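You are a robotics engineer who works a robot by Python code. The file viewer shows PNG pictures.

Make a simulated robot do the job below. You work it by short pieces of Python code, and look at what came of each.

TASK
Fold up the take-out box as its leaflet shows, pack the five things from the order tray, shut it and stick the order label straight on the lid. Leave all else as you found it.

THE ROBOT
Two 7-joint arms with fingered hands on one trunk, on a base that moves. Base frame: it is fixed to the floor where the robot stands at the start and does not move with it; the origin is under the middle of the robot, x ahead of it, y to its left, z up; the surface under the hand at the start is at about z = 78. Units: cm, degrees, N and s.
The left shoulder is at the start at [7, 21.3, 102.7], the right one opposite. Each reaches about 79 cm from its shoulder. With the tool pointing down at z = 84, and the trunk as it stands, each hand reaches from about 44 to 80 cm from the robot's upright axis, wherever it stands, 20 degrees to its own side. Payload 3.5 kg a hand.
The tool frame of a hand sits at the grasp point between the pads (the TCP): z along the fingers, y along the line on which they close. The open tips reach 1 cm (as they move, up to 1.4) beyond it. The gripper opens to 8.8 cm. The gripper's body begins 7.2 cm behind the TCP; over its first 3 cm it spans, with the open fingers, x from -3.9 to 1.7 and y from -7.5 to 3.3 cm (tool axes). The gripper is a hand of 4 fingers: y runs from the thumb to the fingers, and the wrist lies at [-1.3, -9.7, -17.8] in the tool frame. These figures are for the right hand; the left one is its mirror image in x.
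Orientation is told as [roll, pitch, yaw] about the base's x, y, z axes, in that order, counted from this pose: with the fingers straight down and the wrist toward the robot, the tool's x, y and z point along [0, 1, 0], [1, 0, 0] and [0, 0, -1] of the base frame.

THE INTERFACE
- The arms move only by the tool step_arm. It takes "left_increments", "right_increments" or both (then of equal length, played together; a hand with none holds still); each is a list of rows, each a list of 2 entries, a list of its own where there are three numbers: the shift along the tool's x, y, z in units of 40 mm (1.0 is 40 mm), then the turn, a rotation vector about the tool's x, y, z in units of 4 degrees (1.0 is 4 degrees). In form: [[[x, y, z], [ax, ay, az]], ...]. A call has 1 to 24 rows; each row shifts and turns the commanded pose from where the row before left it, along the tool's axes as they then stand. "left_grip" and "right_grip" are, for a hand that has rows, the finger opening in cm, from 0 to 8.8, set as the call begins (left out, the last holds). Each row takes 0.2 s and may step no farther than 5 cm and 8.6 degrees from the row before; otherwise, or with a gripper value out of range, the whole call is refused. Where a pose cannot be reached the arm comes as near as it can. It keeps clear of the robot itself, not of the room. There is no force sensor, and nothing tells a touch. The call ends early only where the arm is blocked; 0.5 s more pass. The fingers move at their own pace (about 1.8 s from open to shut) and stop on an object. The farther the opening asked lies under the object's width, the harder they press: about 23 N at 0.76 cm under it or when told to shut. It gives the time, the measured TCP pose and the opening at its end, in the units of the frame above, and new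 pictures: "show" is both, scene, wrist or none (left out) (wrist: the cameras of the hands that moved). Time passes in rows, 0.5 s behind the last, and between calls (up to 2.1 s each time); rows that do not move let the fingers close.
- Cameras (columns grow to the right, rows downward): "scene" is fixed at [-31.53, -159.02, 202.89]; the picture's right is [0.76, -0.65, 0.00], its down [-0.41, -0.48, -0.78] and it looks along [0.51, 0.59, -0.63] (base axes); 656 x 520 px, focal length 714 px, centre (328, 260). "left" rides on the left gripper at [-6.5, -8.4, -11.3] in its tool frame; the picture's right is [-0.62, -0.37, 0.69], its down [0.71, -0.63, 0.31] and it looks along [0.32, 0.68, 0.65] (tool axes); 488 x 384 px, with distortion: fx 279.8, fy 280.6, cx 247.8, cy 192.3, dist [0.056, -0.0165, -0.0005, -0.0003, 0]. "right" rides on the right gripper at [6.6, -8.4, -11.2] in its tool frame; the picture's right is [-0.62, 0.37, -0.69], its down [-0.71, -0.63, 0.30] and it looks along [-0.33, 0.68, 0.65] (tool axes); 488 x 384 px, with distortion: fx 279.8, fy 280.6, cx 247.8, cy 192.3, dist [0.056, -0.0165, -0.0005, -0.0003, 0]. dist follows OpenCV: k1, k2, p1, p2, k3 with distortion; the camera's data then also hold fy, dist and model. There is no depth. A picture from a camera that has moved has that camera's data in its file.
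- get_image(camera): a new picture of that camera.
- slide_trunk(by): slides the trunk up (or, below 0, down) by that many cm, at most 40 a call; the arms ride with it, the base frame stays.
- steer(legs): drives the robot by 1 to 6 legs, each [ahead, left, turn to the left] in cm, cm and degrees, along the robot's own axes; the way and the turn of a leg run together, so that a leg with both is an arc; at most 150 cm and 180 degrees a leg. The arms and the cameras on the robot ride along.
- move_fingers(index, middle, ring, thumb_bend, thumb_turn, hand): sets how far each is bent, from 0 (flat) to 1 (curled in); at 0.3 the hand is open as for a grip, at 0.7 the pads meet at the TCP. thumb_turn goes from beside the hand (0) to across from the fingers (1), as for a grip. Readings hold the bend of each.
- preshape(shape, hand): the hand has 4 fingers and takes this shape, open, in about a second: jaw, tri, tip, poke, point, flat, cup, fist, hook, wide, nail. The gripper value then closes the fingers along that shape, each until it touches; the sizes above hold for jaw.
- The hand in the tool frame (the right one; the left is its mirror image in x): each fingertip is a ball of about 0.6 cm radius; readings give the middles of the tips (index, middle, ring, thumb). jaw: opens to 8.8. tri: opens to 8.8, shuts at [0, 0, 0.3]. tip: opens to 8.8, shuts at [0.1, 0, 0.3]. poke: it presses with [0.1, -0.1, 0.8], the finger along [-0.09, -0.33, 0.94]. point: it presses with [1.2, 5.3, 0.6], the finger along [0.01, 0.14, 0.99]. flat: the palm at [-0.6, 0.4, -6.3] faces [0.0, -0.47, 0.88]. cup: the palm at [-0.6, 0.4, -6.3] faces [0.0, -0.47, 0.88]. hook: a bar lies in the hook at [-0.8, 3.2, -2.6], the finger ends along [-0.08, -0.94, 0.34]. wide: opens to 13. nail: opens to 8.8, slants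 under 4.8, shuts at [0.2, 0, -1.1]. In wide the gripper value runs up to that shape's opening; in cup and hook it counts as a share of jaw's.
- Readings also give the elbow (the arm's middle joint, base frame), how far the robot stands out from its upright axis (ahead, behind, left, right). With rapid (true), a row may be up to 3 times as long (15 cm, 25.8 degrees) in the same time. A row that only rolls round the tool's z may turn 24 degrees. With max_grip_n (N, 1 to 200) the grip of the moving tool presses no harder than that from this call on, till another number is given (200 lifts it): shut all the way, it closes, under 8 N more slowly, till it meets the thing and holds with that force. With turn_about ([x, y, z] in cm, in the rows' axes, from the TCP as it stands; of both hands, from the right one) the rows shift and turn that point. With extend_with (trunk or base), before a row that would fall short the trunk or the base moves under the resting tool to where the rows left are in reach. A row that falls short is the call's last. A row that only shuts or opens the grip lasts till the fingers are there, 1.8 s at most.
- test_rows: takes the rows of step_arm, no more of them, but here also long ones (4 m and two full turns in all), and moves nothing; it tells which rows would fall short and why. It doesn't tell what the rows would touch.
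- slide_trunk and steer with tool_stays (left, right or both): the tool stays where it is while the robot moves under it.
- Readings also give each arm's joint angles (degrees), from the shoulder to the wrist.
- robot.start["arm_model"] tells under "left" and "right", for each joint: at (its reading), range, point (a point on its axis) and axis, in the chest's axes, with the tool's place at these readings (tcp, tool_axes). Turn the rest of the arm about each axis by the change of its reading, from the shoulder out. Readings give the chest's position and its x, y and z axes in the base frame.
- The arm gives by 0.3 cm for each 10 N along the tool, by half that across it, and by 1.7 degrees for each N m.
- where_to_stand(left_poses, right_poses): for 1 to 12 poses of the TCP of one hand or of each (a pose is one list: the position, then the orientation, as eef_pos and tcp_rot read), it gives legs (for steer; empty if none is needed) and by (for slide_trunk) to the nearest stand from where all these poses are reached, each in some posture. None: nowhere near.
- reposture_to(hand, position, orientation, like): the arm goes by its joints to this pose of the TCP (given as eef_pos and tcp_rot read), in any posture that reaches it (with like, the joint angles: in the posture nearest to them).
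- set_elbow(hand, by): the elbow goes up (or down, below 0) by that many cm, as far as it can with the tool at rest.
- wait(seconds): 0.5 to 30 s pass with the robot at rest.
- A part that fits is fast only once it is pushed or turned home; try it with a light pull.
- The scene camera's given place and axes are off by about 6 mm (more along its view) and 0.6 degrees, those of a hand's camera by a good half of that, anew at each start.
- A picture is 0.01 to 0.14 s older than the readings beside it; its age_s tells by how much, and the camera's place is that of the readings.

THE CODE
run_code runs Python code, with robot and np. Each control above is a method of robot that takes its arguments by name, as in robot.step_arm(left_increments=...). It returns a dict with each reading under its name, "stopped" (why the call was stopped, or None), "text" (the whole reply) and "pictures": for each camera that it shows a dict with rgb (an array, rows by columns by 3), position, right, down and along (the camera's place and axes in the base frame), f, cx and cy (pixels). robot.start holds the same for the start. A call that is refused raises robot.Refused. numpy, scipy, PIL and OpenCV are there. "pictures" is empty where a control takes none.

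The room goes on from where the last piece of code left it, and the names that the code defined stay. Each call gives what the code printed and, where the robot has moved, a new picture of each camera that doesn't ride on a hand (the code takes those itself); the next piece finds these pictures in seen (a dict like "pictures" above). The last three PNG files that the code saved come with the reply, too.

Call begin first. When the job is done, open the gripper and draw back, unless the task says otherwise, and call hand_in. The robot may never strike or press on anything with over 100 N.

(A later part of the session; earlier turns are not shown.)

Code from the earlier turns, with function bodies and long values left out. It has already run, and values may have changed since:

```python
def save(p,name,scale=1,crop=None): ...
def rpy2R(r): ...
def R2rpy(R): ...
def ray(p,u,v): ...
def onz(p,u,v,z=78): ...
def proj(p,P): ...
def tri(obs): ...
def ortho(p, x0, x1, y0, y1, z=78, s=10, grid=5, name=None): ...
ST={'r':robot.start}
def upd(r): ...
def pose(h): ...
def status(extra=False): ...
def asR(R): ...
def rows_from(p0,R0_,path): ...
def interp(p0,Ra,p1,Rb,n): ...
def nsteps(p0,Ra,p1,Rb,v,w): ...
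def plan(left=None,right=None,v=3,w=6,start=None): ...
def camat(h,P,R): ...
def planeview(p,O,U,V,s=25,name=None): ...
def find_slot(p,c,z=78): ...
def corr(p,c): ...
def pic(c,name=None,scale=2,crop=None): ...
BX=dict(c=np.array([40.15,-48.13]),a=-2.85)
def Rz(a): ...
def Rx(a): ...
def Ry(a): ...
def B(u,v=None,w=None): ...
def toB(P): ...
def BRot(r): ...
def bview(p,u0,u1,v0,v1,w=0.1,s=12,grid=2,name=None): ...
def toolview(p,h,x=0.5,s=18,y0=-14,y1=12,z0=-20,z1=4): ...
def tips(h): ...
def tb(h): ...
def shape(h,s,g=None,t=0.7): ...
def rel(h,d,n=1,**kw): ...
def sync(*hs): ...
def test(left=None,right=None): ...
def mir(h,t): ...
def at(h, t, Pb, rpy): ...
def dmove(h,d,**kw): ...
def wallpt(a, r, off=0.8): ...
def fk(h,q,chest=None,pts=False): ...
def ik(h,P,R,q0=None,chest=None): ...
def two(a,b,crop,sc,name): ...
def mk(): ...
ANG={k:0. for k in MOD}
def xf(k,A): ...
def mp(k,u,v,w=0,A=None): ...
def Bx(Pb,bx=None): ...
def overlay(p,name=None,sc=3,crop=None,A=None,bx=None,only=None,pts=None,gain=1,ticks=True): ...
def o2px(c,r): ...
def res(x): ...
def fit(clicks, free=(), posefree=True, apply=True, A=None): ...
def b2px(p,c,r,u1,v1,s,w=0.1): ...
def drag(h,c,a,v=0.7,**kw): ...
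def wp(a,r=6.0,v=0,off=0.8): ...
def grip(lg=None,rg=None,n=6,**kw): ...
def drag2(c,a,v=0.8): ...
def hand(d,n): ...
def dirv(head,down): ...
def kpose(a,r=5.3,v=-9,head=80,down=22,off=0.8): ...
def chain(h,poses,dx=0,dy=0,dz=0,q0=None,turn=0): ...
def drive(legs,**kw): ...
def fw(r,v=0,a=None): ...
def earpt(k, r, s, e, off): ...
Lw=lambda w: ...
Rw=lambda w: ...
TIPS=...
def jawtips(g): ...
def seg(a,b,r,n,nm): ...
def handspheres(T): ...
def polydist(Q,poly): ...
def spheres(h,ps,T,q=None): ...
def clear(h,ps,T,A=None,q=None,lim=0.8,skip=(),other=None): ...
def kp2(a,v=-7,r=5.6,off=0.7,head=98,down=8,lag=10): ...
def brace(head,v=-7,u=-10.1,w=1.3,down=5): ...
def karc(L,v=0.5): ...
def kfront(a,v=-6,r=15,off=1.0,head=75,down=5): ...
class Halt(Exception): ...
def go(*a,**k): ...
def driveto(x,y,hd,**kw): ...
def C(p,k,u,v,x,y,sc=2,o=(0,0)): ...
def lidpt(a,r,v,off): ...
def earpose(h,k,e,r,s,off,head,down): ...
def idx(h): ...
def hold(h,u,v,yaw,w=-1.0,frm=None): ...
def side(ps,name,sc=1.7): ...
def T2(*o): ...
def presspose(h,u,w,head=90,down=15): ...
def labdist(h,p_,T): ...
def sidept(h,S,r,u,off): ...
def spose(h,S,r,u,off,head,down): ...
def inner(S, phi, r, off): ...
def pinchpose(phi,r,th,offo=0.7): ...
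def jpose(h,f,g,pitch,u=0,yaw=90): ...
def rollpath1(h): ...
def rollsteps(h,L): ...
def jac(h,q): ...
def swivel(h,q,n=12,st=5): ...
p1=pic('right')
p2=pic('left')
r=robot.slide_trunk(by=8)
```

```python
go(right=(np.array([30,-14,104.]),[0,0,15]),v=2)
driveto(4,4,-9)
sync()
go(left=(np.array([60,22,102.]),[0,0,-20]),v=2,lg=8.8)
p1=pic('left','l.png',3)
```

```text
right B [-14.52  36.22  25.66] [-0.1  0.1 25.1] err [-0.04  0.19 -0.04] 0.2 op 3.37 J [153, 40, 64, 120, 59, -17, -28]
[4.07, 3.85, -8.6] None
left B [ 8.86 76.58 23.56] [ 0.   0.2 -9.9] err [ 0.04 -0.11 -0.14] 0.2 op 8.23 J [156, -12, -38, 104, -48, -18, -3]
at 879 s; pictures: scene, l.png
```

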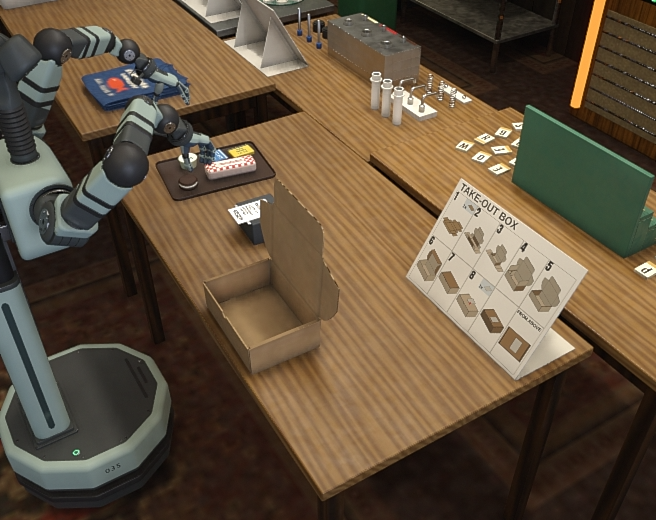

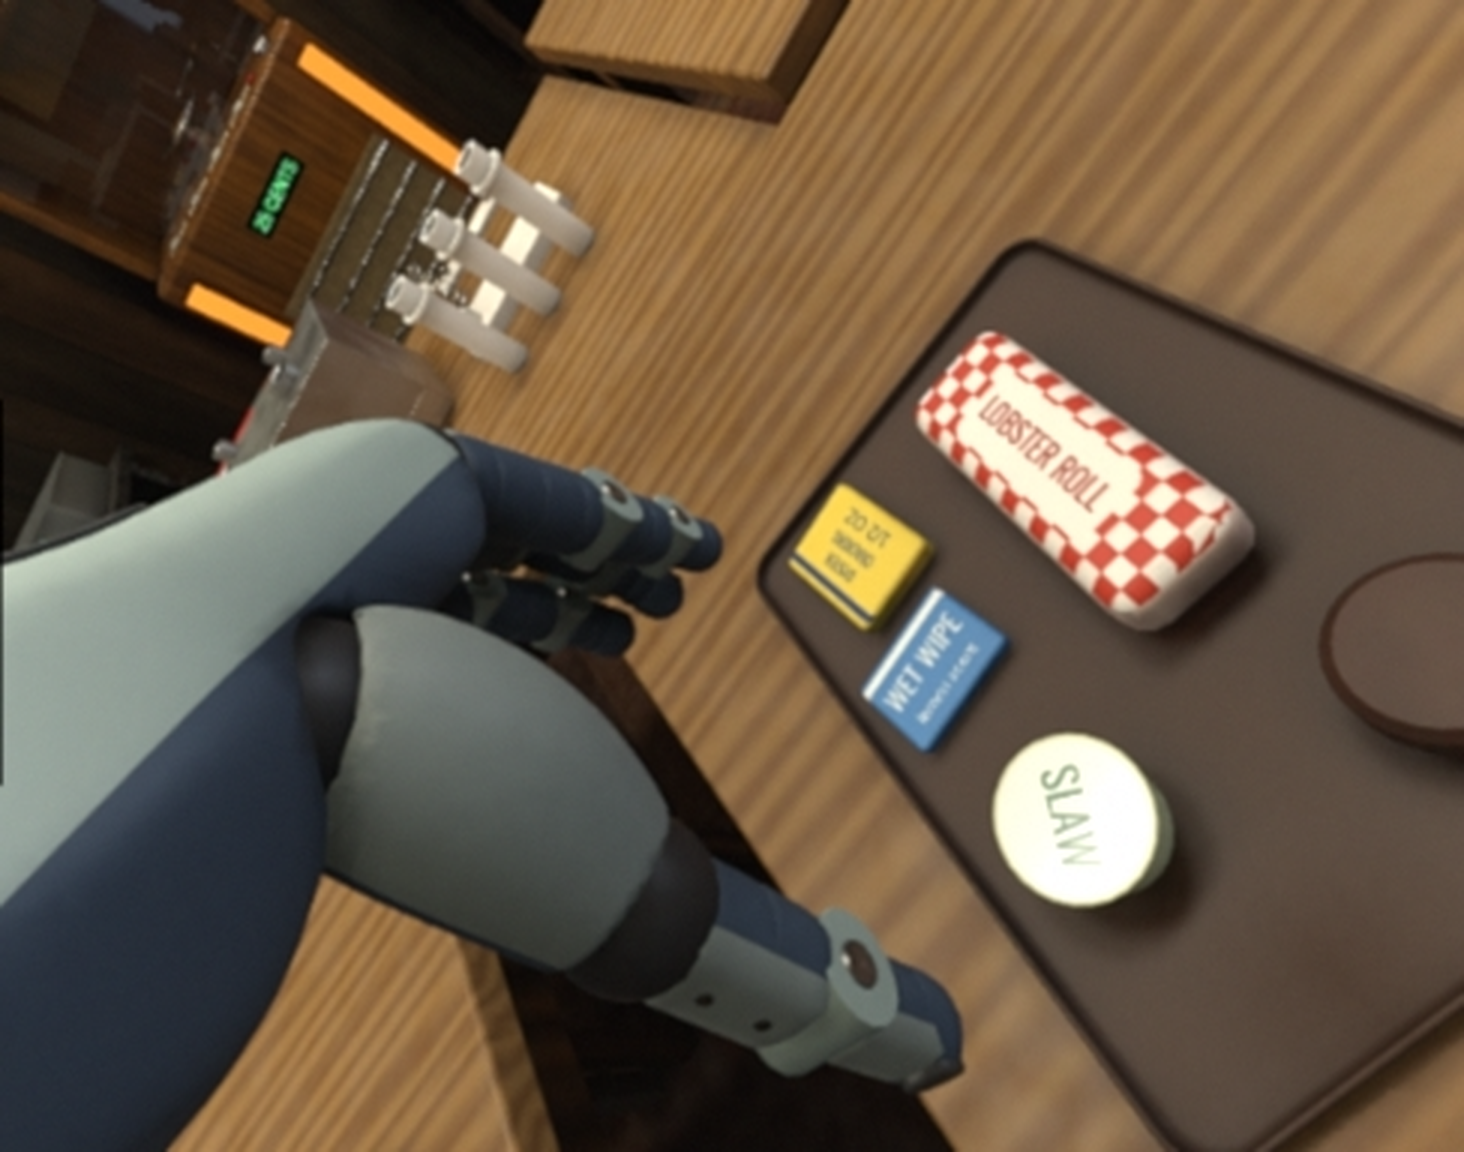

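```python
TV=[p1]
go(left=(np.array([52,26,96.]),[0,0,-45]),v=2)
TV.append(pic('left','l.png',3))
go(left=(np.array([45,38,104.]),[0,0,-30]),v=2)
go(right=(np.array([58,0,98.]),[0,0,25]),v=2,rg=8.8)
TV.append(pic('right','r.png',3))
```

```text
left B [ 0.14 79.2  17.75] [  0.1   0.1 -35.2] err [-0.1  -0.05  0.05] 0.2 op 8.23 J [156, -2, -46, 118, -60, -20, -43]
left B [-8.82 89.74 25.39] [ -0.   -0.4 -20. ] err [-0.08 -0.11 -0.31] 0.4 op 8.23 J [166, 0, -72, 116, -69, -34, -39]
right B [10.75 54.61 19.49] [ 0.3 -0.1 35. ] err [ 0.08 -0.08 -0.21] 0.3 op 8.22 J [132, 9, 63, 89, 45, -13, -34]
at 886 s; pictures: scene, l.png, r.png
```

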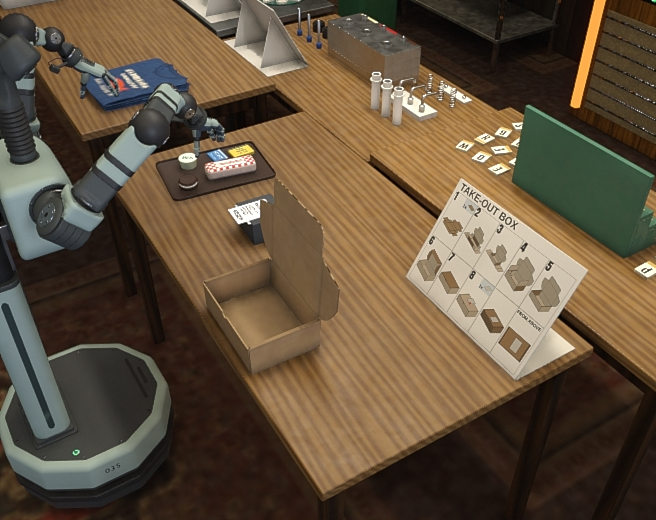

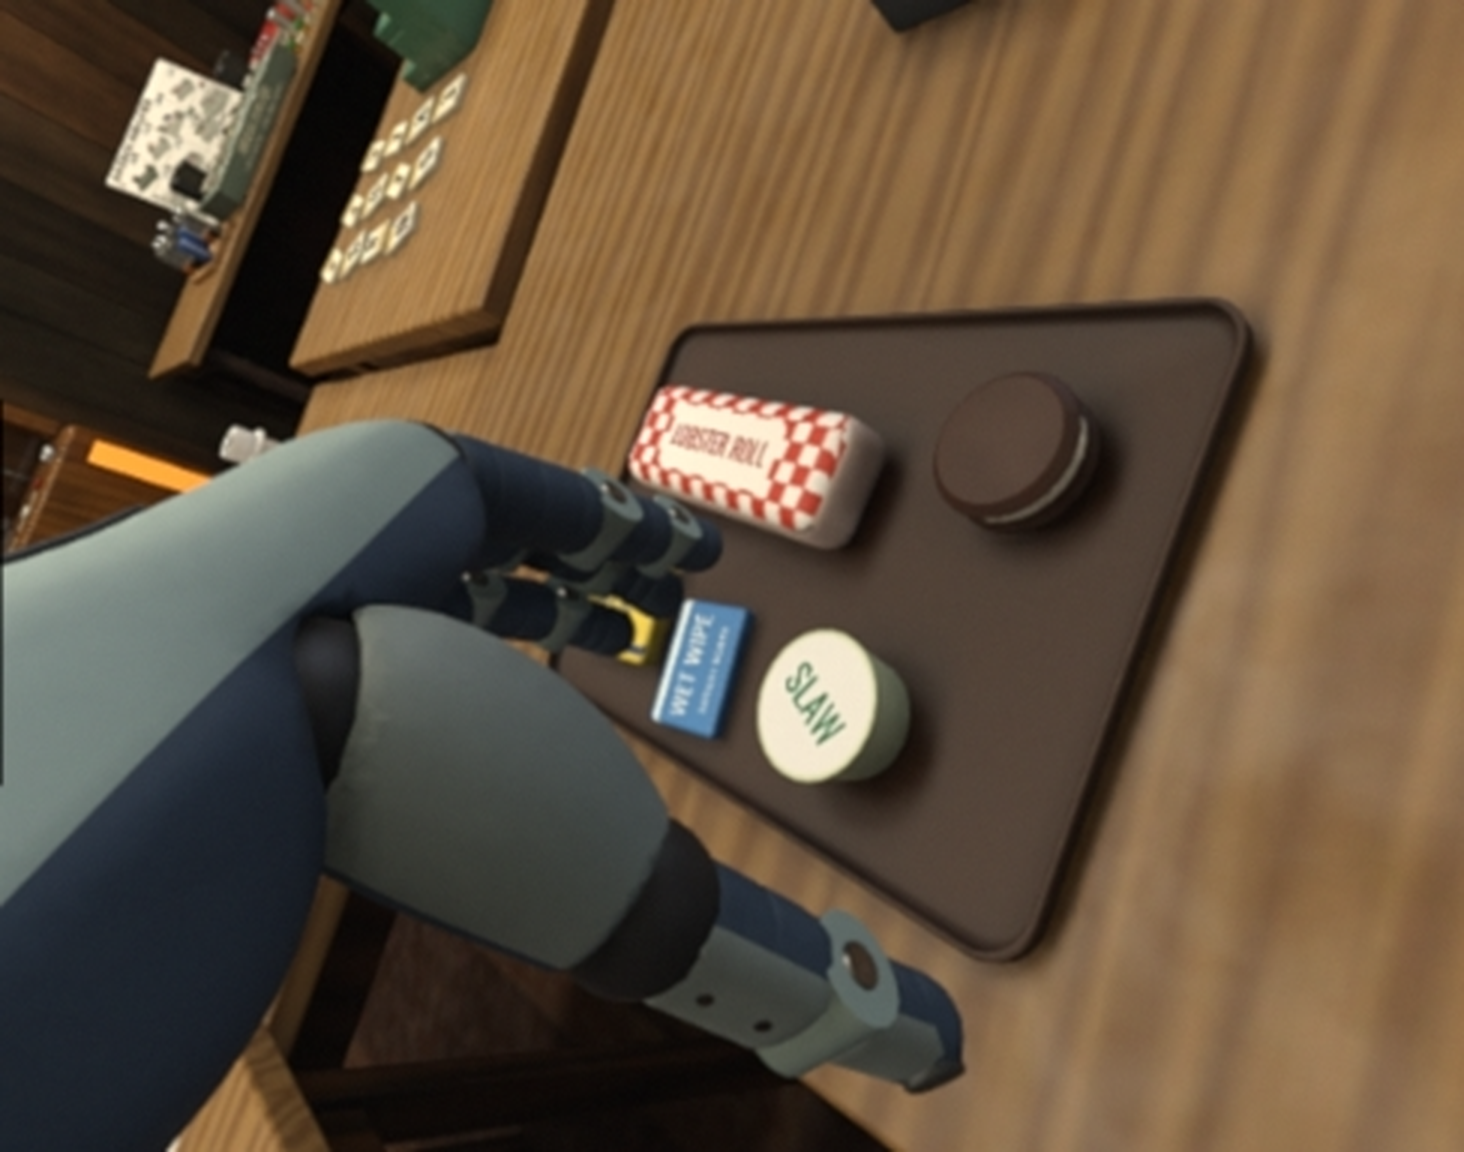

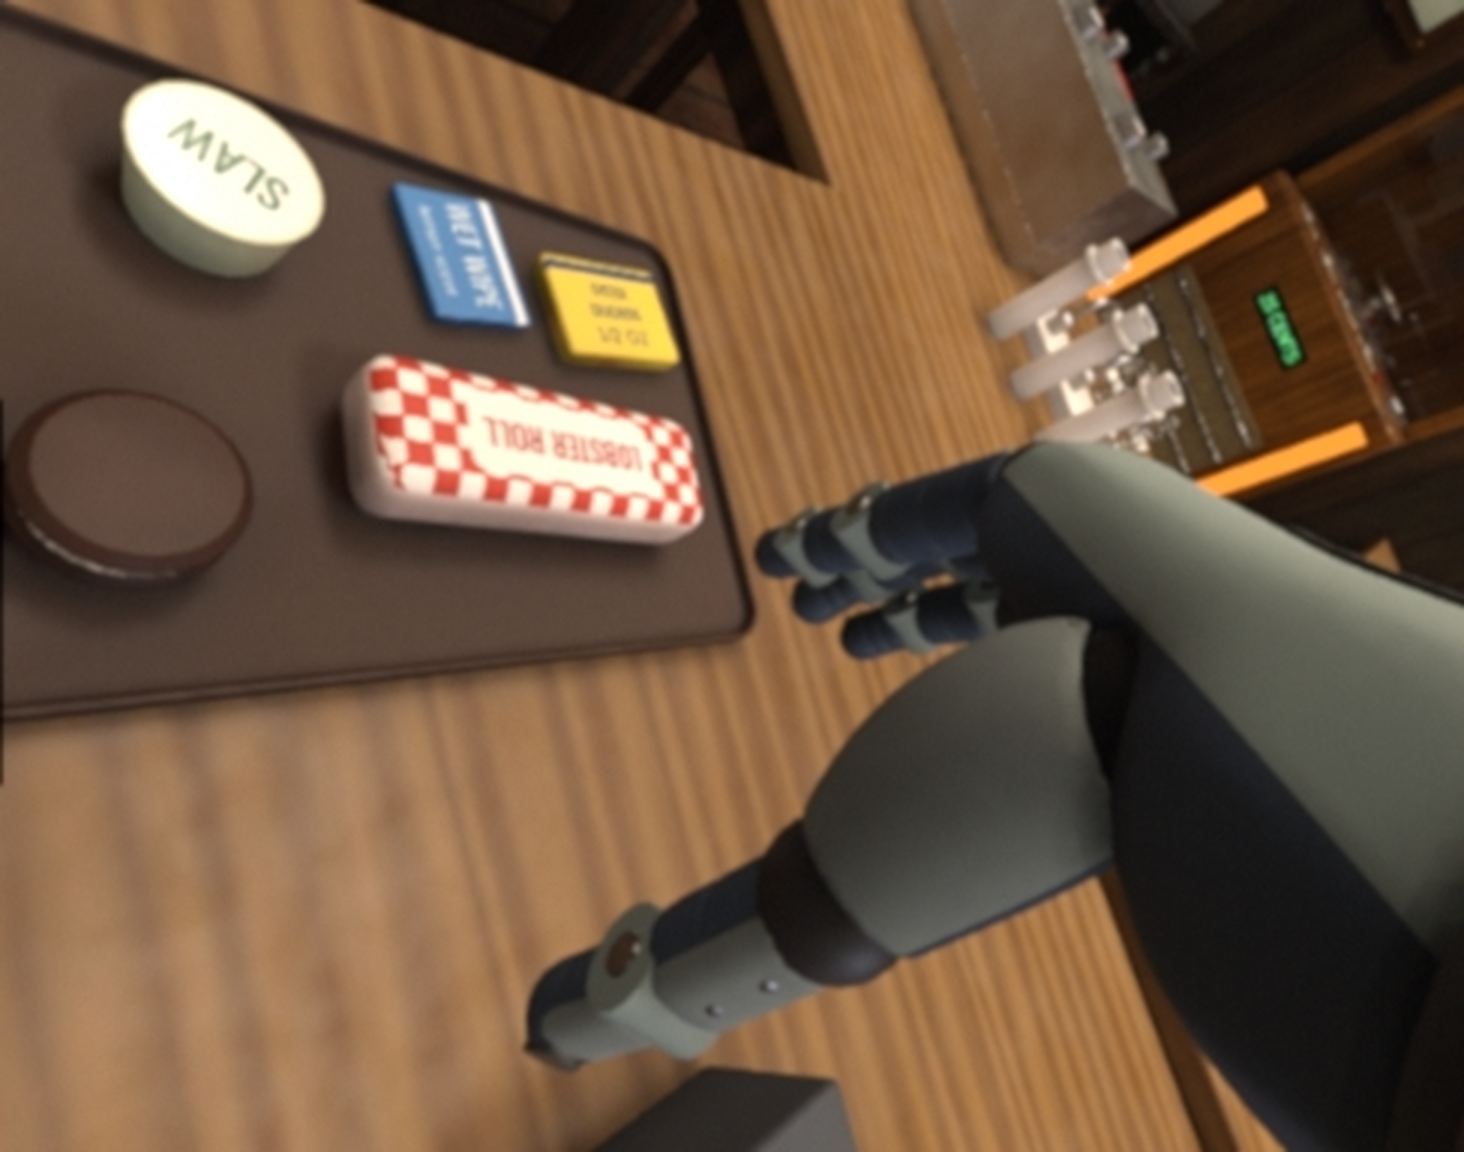

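```python
def T3(*o): return tri([(TV[i],x/3-1/3,y/3-1/3) for i,x,y in o])
for n,o in dict(
 wipeA=[(0,937,589),(1,683,601),(2,528,324)],
 wipeB=[(0,864,693),(1,652,718),(2,489,200)],
 wipeC=[(0,924,750),(1,713,737),(2,396,184)],
 wipeD=[(0,1006,640),(1,747,608),(2,438,320)],
 crA=[(0,842,484),(2,680,365)],
 crB=[(0,788,563),(2,650,268)],
 crC=[(0,866,627),(2,541,253)],
 crD=[(0,930,546),(2,572,363)],
 slaw=[(0,1075,818),(1,817,705),(2,224,162)],
 whoop=[(1,1000,437),(2,133,475)],
 rollL=[(0,986,405),(1,675,432),(2,637,457)],
 rollR=[(0,1100,495),(1,760,458),(2,490,432)],
 ).items(): print(n,T3(*o))
```

```text
wipeA (array([75.12, 17.64, 79.73]), [0.8870883952351938, 0.8093331387573399, 0.3158153290647251])
wipeB (array([75.97, 23.87, 79.74]), [0.5566014601595557, 0.501389789361555, 0.9766632524199722])
wipeC (array([71.59, 24.49, 79.39]), [0.06621711146740693, 0.8497567211929282, 0.9253511313224009])
wipeD (array([70.65, 18.19, 79.42]), [0.7967865328632326, 0.34661884262198744, 0.5361139332535143])
crA (array([84.16, 14.69, 79.78]), [0.3190989462984985, 0.32215104997192084])
crB (array([84.19, 20.  , 80.64]), [0.2646176902392124, 0.2711589867292042])
crC (array([77.24, 20.89, 80.37]), [0.11199011211506041, 0.11625207731409254])
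crD (array([77.27, 15.78, 79.03]), [0.6960946475492824, 0.7095267705869518])
slaw (array([63.33, 22.96, 81.74]), [0.8373761934598463, 0.5811615789536675, 1.1352239713216086])
whoop (array([56.83, 12.59, 81.4 ]), [0.4403129841859686, 0.6010645831266901])
rollL (array([75.  ,  9.38, 82.82]), [0.5464675360761369, 0.4184394760407294, 0.2854886884985611])
rollR (array([68.28, 11.74, 82.53]), [1.8853226586793632, 1.140986578610204, 0.5706508390890204])
at 886 s; pictures: none, as the robot has not moved
```

```python
ortho(TV[0],50,90,0,32,z=79.6,s=28,grid=2,name='a.png')
ortho(TV[0],50,90,0,32,z=82.0,s=28,grid=2,name='b.png')
ortho(TV[2],50,90,0,32,z=81.4,s=28,grid=2,name='c.png')
```

```text
at 886 s; pictures: a.png, b.png, c.png
```

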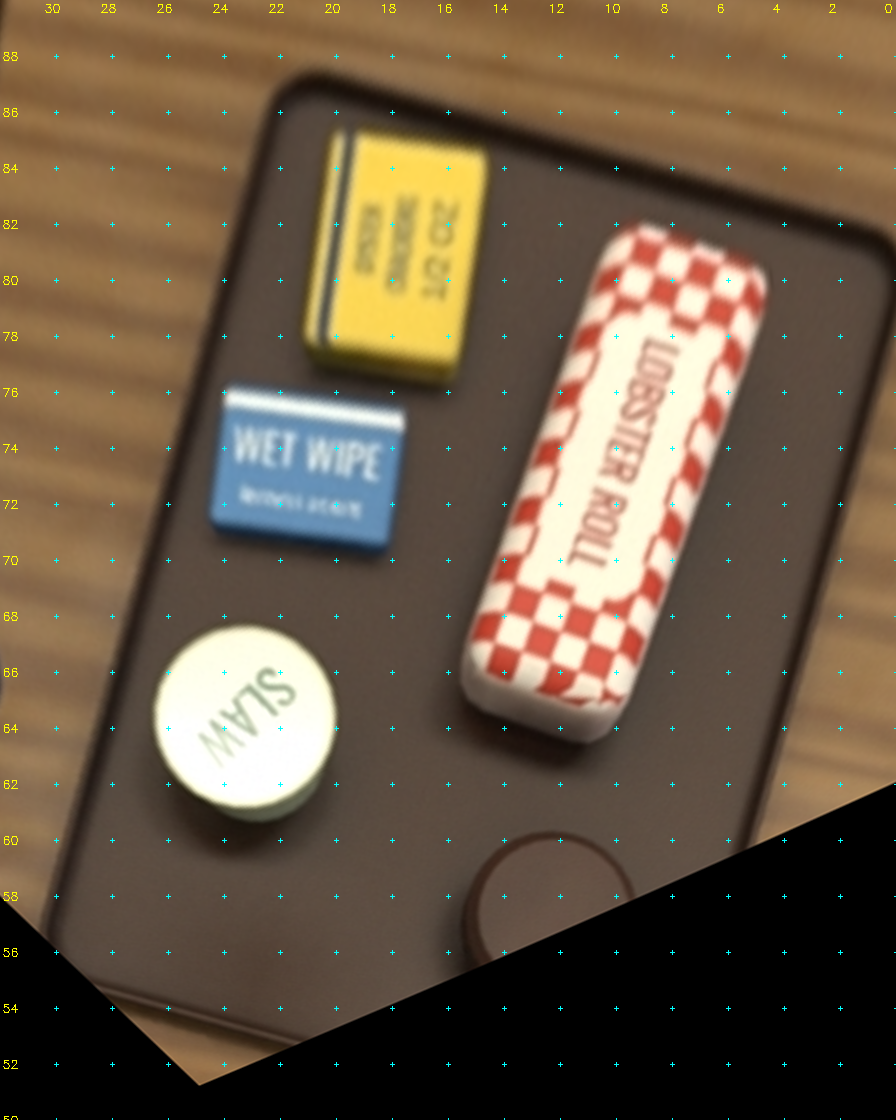

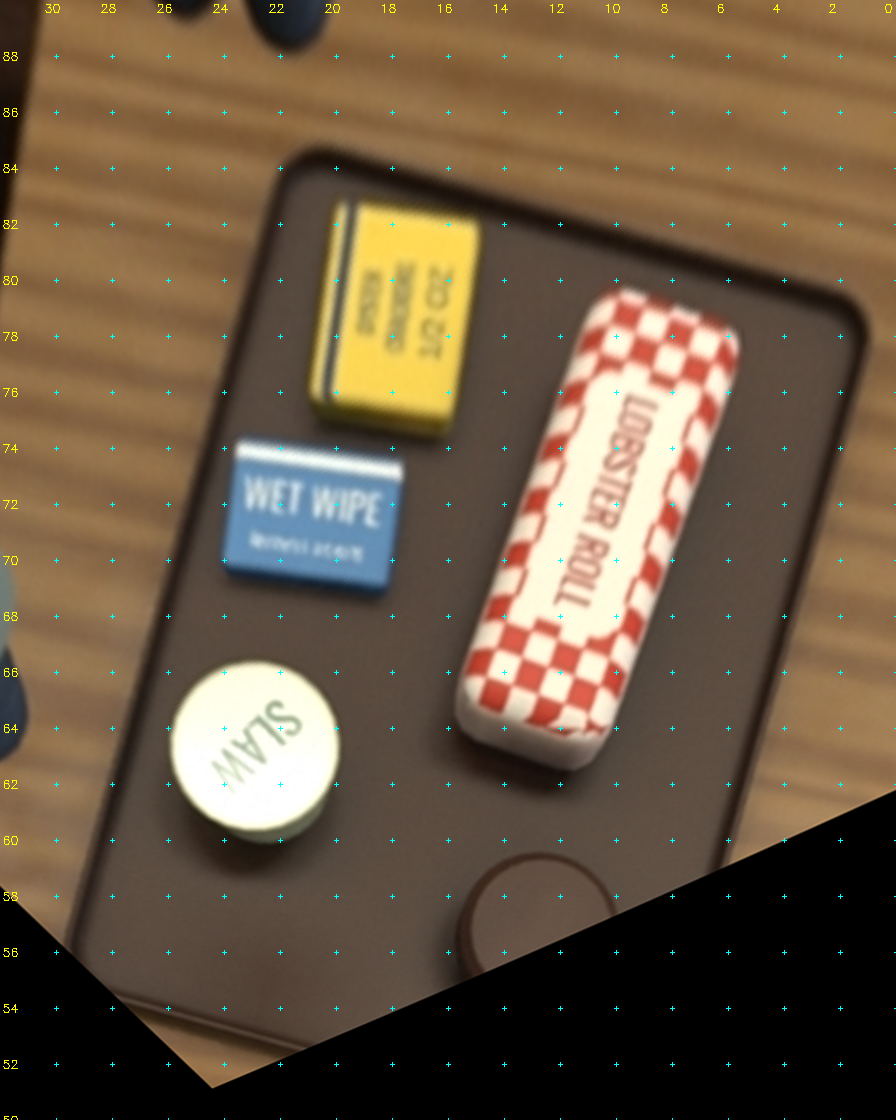

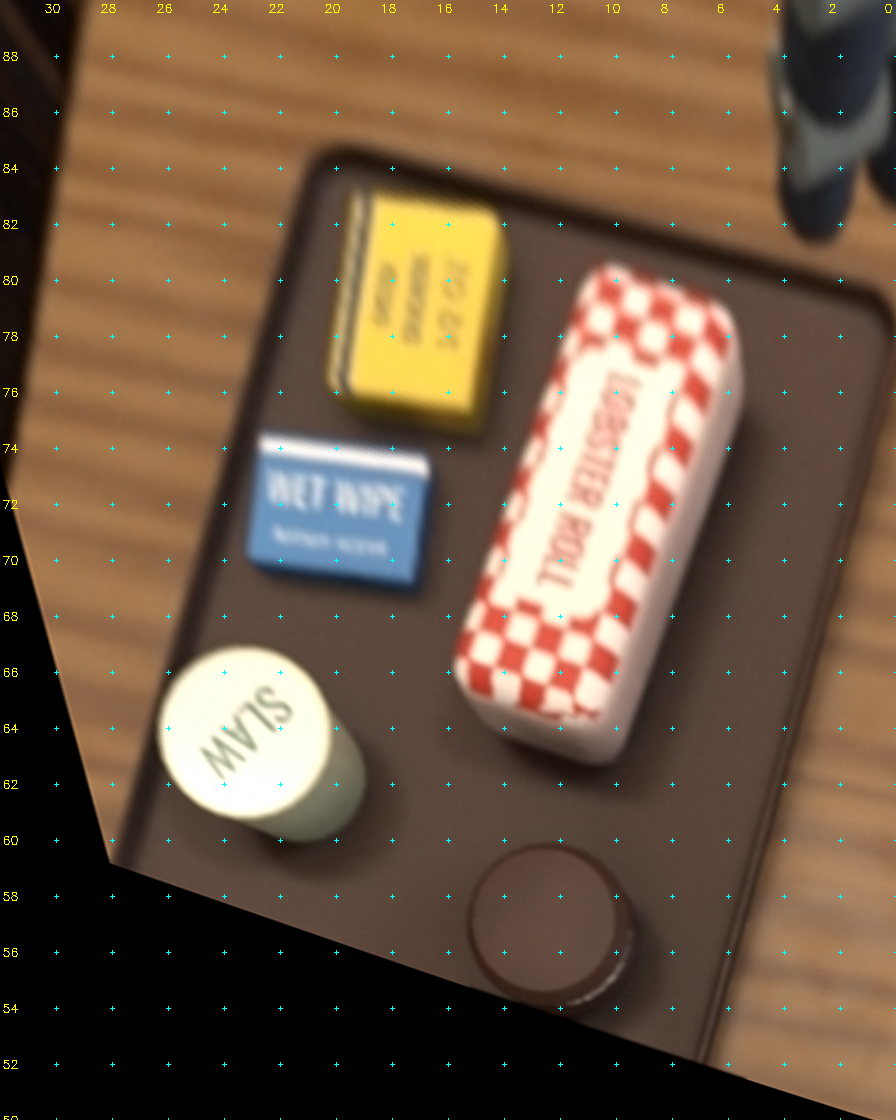

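```python
IT_=dict(roll=(71.2,10.7,80.9,-108),slaw=(63.35,22.95,80.6,-30),pie=(56.9,12.5,80.2,-30),crack=(80.6,17.8,79.4,-97),wipe=(73.35,21.05,79.2,-7))
go(right=(np.array([45,-14,104.]),[0,0,15]),v=2.5)
for n,(x,y,z,yw) in IT_.items():
    print(n,chain('left',[(np.array([x,y,z+12]),rpy2R([0,0,yw])),(np.array([x,y,z]),rpy2R([0,0,yw]))]), chain('left',[(np.array([x,y,z+12]),rpy2R([0,0,yw])),(np.array([x,y,z]),rpy2R([0,0,yw]))],dx=10)[-1][1:])
print(TIPS.keys() if isinstance(TIPS,dict) else TIPS)
for n,(u,v,w,yw,g) in dict(roll=(3.7,0,2.5,0,7),crack=(-2.8,-6.8,1,-90,6.5),pie=(-2.3,0,1.8,0,7.5),slaw=(-2.3,7,2.2,0,7.3),slaw2=(-2.3,7,2.2,-30,7.3)).items():
    print(n,clear('left',(B(u,v,w),BRot([0,0,yw])),jawtips(g),lim=1.2,skip=('floor',)))
```

```text
right B [ 0.36 38.52 25.56] [-0.2  0.2 25.2] err [ 0.06 -0.12 -0.14] 0.3 op 8.22 J [154, 40, 65, 123, 59, -17, -25]
roll [([100, 8, 36, 11, 0, -95, -98], np.float64(1.9), 9), ([89, 7, 36, 11, 0, -86, -105], np.float64(1.9), 9)] (np.float64(0.0), 29)
slaw [([141, -5, -36, 98, -49, -9, -16], np.float64(0.0), 18), ([127, 1, -29, 99, -42, 4, -23], np.float64(0.0), 24)] (np.float64(0.0), 20)
pie [([155, -12, -14, 117, -31, -3, -12], np.float64(0.0), 11), ([137, -3, -6, 116, -20, 14, -21], np.float64(0.0), 20)] (np.float64(0.0), 5)
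crack [([99, 14, 35, 11, 0, -85, -97], np.float64(8.0), 9), ([88, 14, 37, 11, 0, -76, -103], np.float64(8.2), 9)] (np.float64(0.0), 13)
wipe [([130, -6, -28, 75, -28, -16, 14], np.float64(0.0), 17), ([117, -3, -21, 75, -19, -4, 9], np.float64(0.0), 20)] (np.float64(0.0), 20)
dict_keys(['flat', 'wide', 'poke', 'point', 'idx'])
roll K/f2:-0.3 K/f0:-0.2 K/f1:-0.1 K/tip1:0.6 K/tip0:0.6 K/tip2:0.6 lid/f2:0.9 lid/f0:1 lid/f1:1.1
crack eFR/f2:0.6 eFR/f0:0.7 eFR/f1:0.8 eKR/f2:0.9 SR/f2:0.9 SR/f0:1 SR/f1:1.1 IR/f2:0.2 IR/f0:0.3 IR/f1:0.4 table/tip1:0.2 table/tip0:0.2 table/tip3:0.3 table/tip2:0.4
pie table/tip1:1.1 table/tip0:1.1 table/tip3:1.2
slaw 
slaw2
at 891 s; pictures: scene
```

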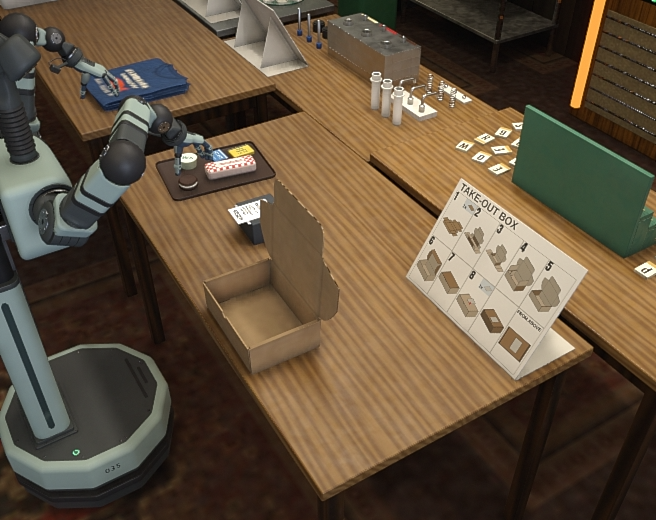

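```python
def RF(a,l,z):
    x,y,h=ST['r']['robot x, y, heading']; c,s=np.cos(np.radians(h)),np.sin(np.radians(h))
    return np.array([x+a*c-l*s,y+a*s+l*c,z])
def hd(): return ST['r']['robot x, y, heading'][2]
go(right=(RF(37,-27,104),[0,0,hd()+20]),left=(RF(52,24,100),[0,0,hd()-30]),v=2.5,rg=2)
driveto(7,2,-32); sync()
x,y,z,yw=IT_['roll']
R=rpy2R([0,0,yw]); P=np.array([x,y,z])-R@np.array([0.3,0,0])
print(test(left=[(P+[0,0,10],R),(P,R)]))
go(left=(P+[0,0,8],R),v=2,lg=8.6)
p1=pic('left','l.png',2)
```

```text
left B [ 8.4  74.28 21.9 ] [ -0.2   0.2 -28.4] err [ 0.11 -0.1   0.2 ] 0.3 op 8.23 J [150, -12, -43, 100, -64, -17, -14]
right B [-5.47 22.91 25.56] [-0.1  0.1 21.5] err [-0.01 -0.11 -0.14] 0.2 op 2.13 J [168, 71, 63, 131, 81, -25, -46]
[7.23, 2.14, -32.2] None
every row is in reach
True
left B [21.73 67.57 10.53] [ -0.2  -0.2 -97.9] err [ 0.22  0.02 -0.07] 0.3 op 7.86 J [128, 40, -20, 58, -70, -62, -56]
at 901 s; pictures: scene, l.png
```

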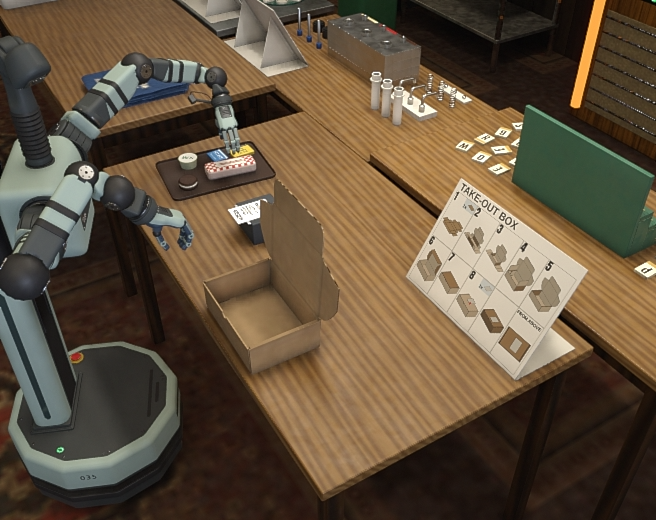

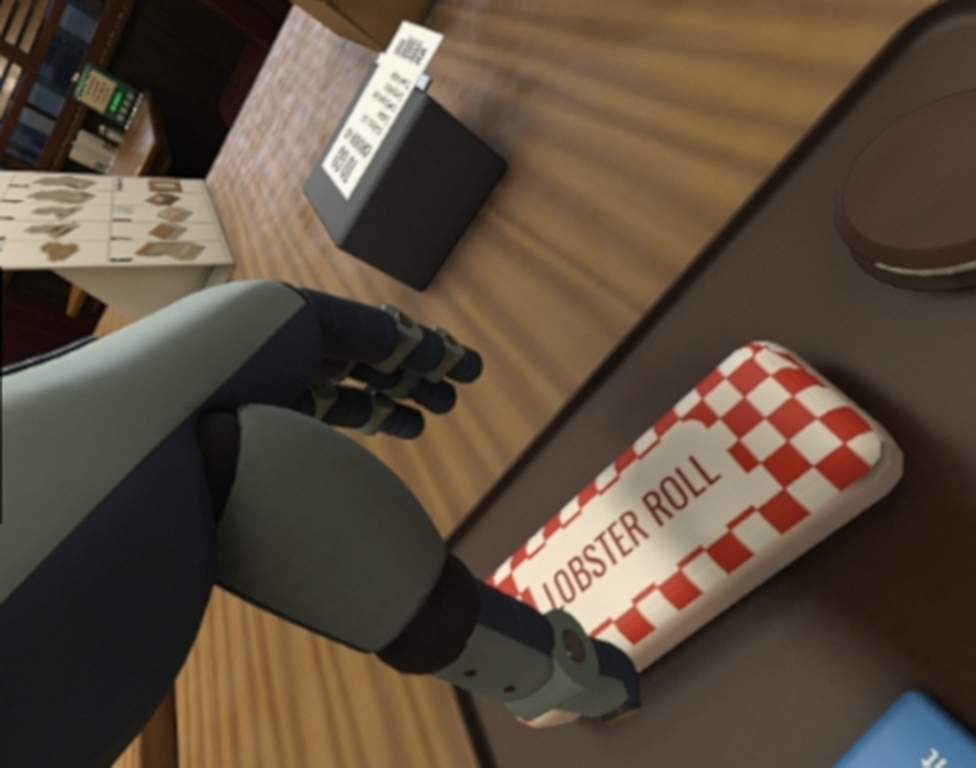

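```python
print(tri([(TV[0],986/3-.33,405/3-.33),(TV[2],637/3-.33,457/3-.33),(p1,548/2-.25,590/2-.25)]))
print(tri([(TV[0],1100/3-.33,497/3-.33),(TV[2],490/3-.33,432/3-.33),(p1,710/2-.25,470/2-.25)]))
ortho(p1,60,84,0,22,z=82.7,s=30,grid=2,name='a.png')
go(left=(P,R),v=0.8,touch=True)
p2=pic('left','l.png',2)
```

```text
(array([74.91,  9.36, 83.01]), [0.2603756445419059, 0.5627101986663993, 1.0401709806958657])
(array([68.3 , 11.74, 82.42]), [1.5670246449056189, 0.9800041211673738, 1.353853942045625])
left B [21.39 67.53  2.43] [ -0.2  -0.1 -97.9] err [-0.12 -0.02 -0.17] 0.2 op 7.86 J [116, 39, -22, 58, -68, -51, -64]
at 906 s; pictures: scene, a.png, l.png
```

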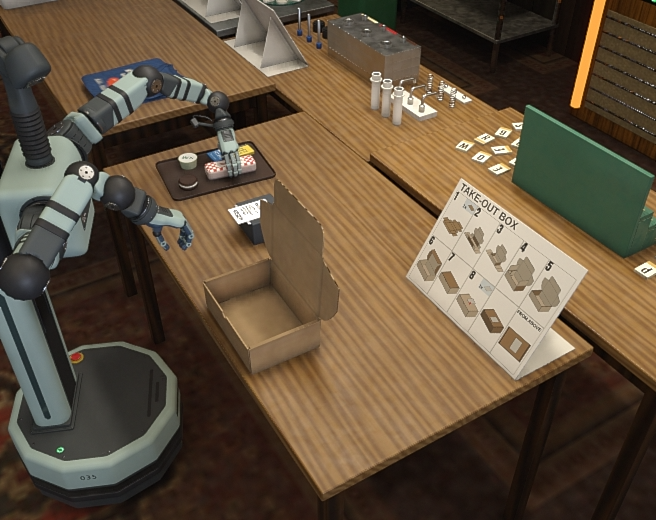

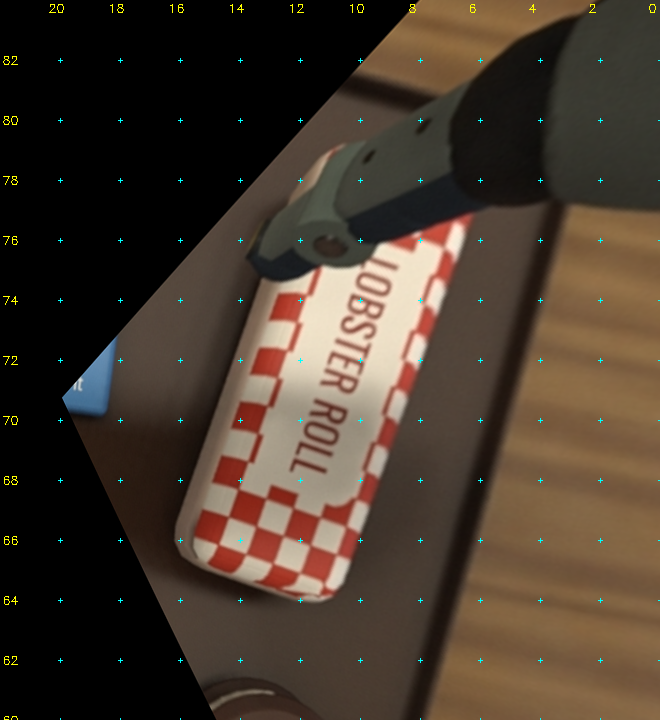

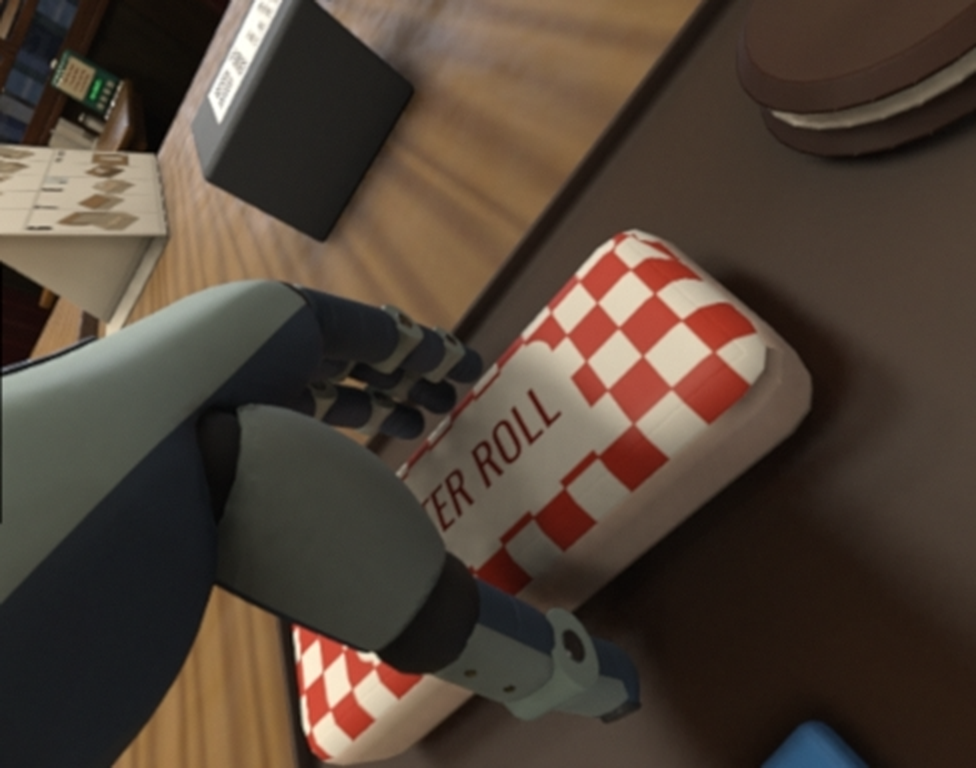

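```python
grip(lg=0,n=6,max_grip_n=9)
print(tips('left'))
go(left=(P+[0,0,3],R),v=0.6)
p2=pic('left')
go(left=(P+[0,0,16],R),v=1.5)
p3=pic('left'); side([p2,p3],'l.png')
```

```text
open 5.33 2.13 None
[[69.35  7.95 80.46]
 [70.77  7.44 80.47]
 [72.    6.89 80.74]
 [71.89 14.04 80.39]]
left B [21.35 67.43  5.55] [ -0.2  -0.1 -97.9] err [-0.16 -0.12 -0.05] 0.2 op 5.29 J [121, 38, -23, 60, -70, -53, -61]
left B [21.57 67.64 18.67] [  0.4   0.  -97.8] err [0.06 0.09 0.07] 0.4 op 5.28 J [137, 43, -11, 55, -67, -76, -48]
at 914 s; pictures: scene, l.png
```

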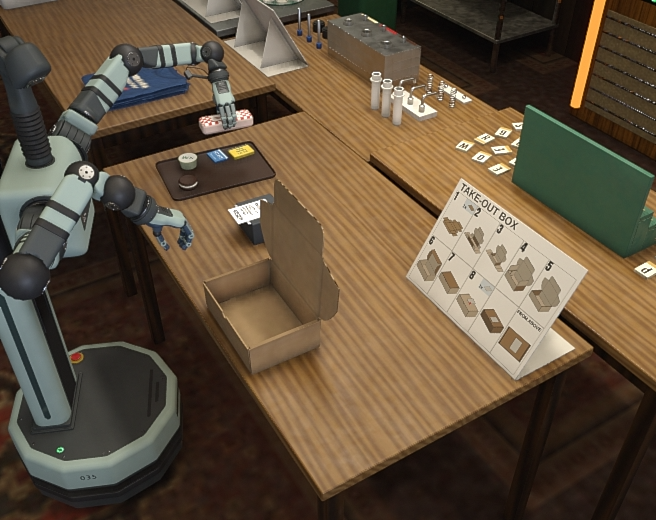

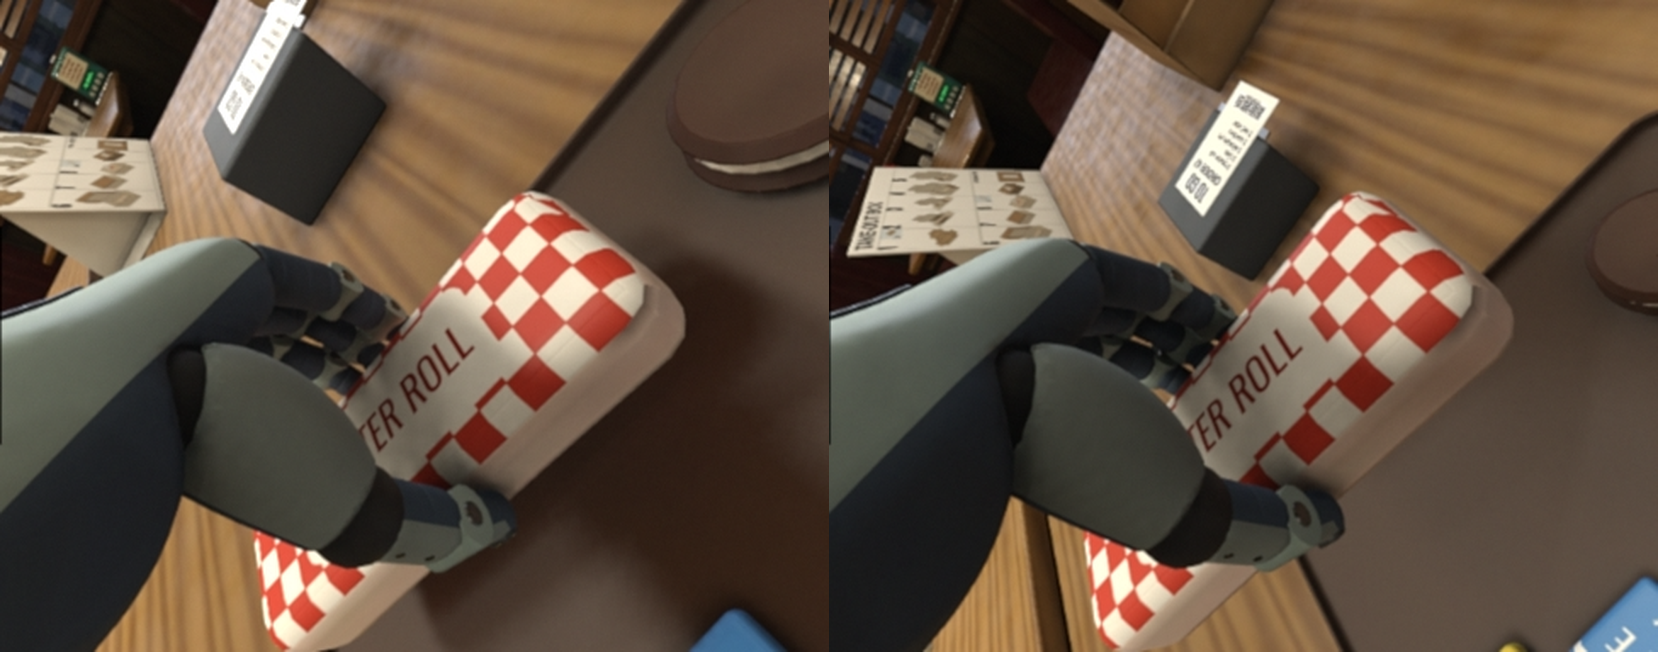

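```python
def toX():
    driveto(-9,-8,-10); p=B(-54,-8,0); driveto(p[0],p[1],-10); sync()
def toT():
    driveto(-8,-2,-10); driveto(7,2,-32); sync()
go(left=(RF(46,14,97),[0,0,hd()-10]),v=2,w=6)
toX()
go(left=(B(0,0.3,14),BRot([0,0,0])),v=1.5)
p3=pic('left'); overlay(p3,'l.png',sc=2)
```

```text
left B [ 8.06 43.6  18.8 ] [ -0.3  -0.2 -32.2] err [-0.11  0.05  0.1 ] 0.4 op 5.3 J [147, 38, 58, 126, 59, -2, -14]
[-8.88, -8.28, -10.5] None
[-16.71, -50.23, -10.5] None
left B [ 0.04  0.2  14.17] [ 0.3 -0.1 -0.1] err [ 0.04 -0.1   0.17] 0.3 op 5.19 J [133, 17, 56, 104, 58, 2, -5]
at 928 s; pictures: scene, l.png
```

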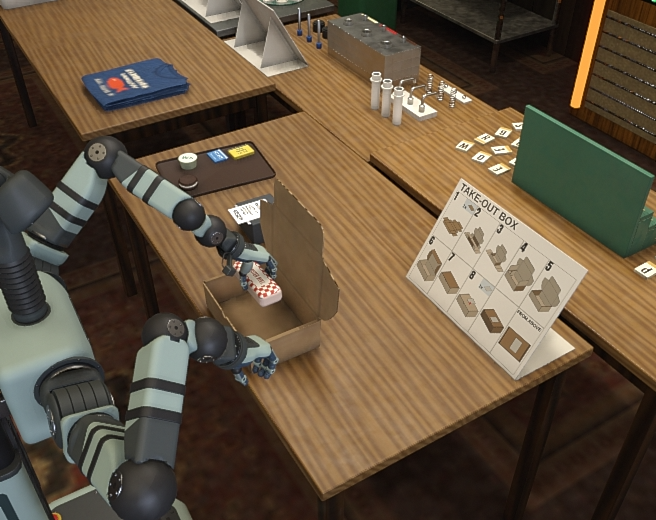

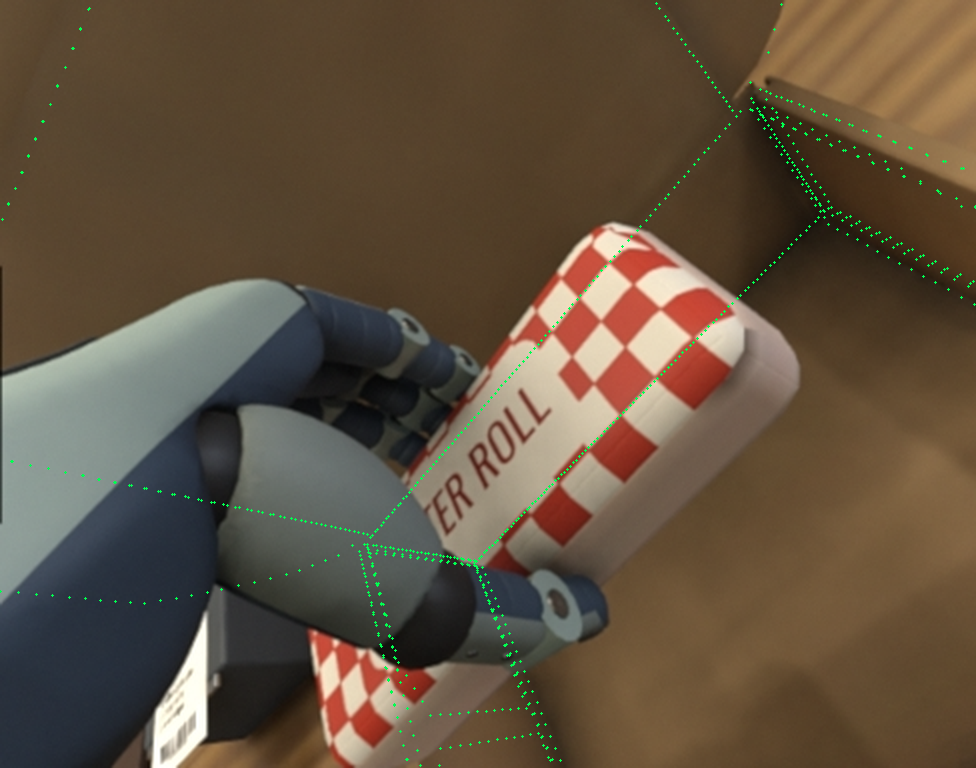

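```python
R=BRot([0,0,0])
go(left=[(B(2.8,0.8,9),R),(B(3.2,0.8,4),R)],v=1.0,touch=True)
go(left=(B(3.2,0.8,2.3),R),v=0.3,touch=True)
p2=pic('left')
grip(lg=6.7,n=4)
go(left=(B(3.1,0.8,7.5),R),v=0.8)
go(left=(B(-3,0.8,15),R),v=1.5)
p3=pic('left'); side([p2,p3],'l.png')
```

```text
left B [3.24 0.87 3.98] [ 0.1 -0.2 -0. ] err [ 0.04  0.07 -0.02] 0.2 op 5.18 J [119, 15, 50, 98, 49, 13, -8]
left B [3.19 0.83 2.49] [-0.2  0.1 -0. ] err [-0.01  0.03  0.19] 0.2 op 5.18 J [117, 14, 49, 97, 48, 15, -9]
open 6.64 2.13 None
left B [2.95 0.83 7.6 ] [-0.2  0.1 -0. ] err [-0.15  0.03  0.1 ] 0.2 op 6.65 J [124, 16, 51, 99, 51, 9, -8]
left B [-3.01  0.87 15.27] [-0.3  0.  -0. ] err [-0.01  0.07  0.27] 0.3 op 6.65 J [137, 20, 57, 112, 60, 2, -1]
at 938 s; pictures: scene, l.png
```

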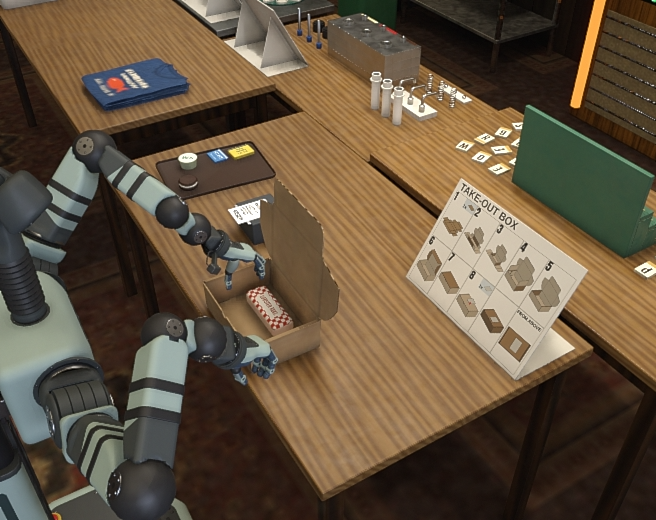

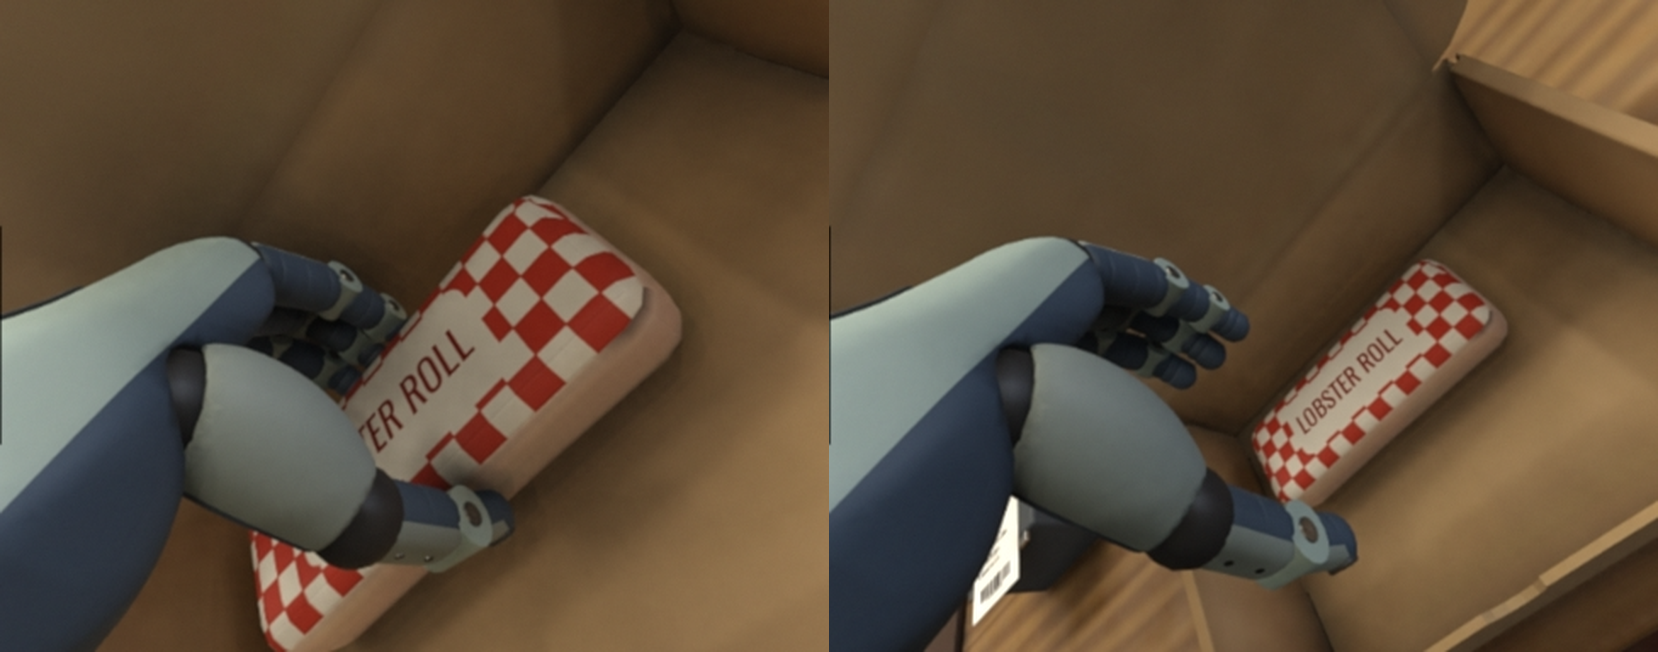

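```python
bview(p3,-11,11,-15,15,w=4.1,s=28,grid=2,name='a.png'); overlay(p3,'l.png',sc=2,gain=1.5)
```

```text
at 938 s; pictures: a.png, l.png
```

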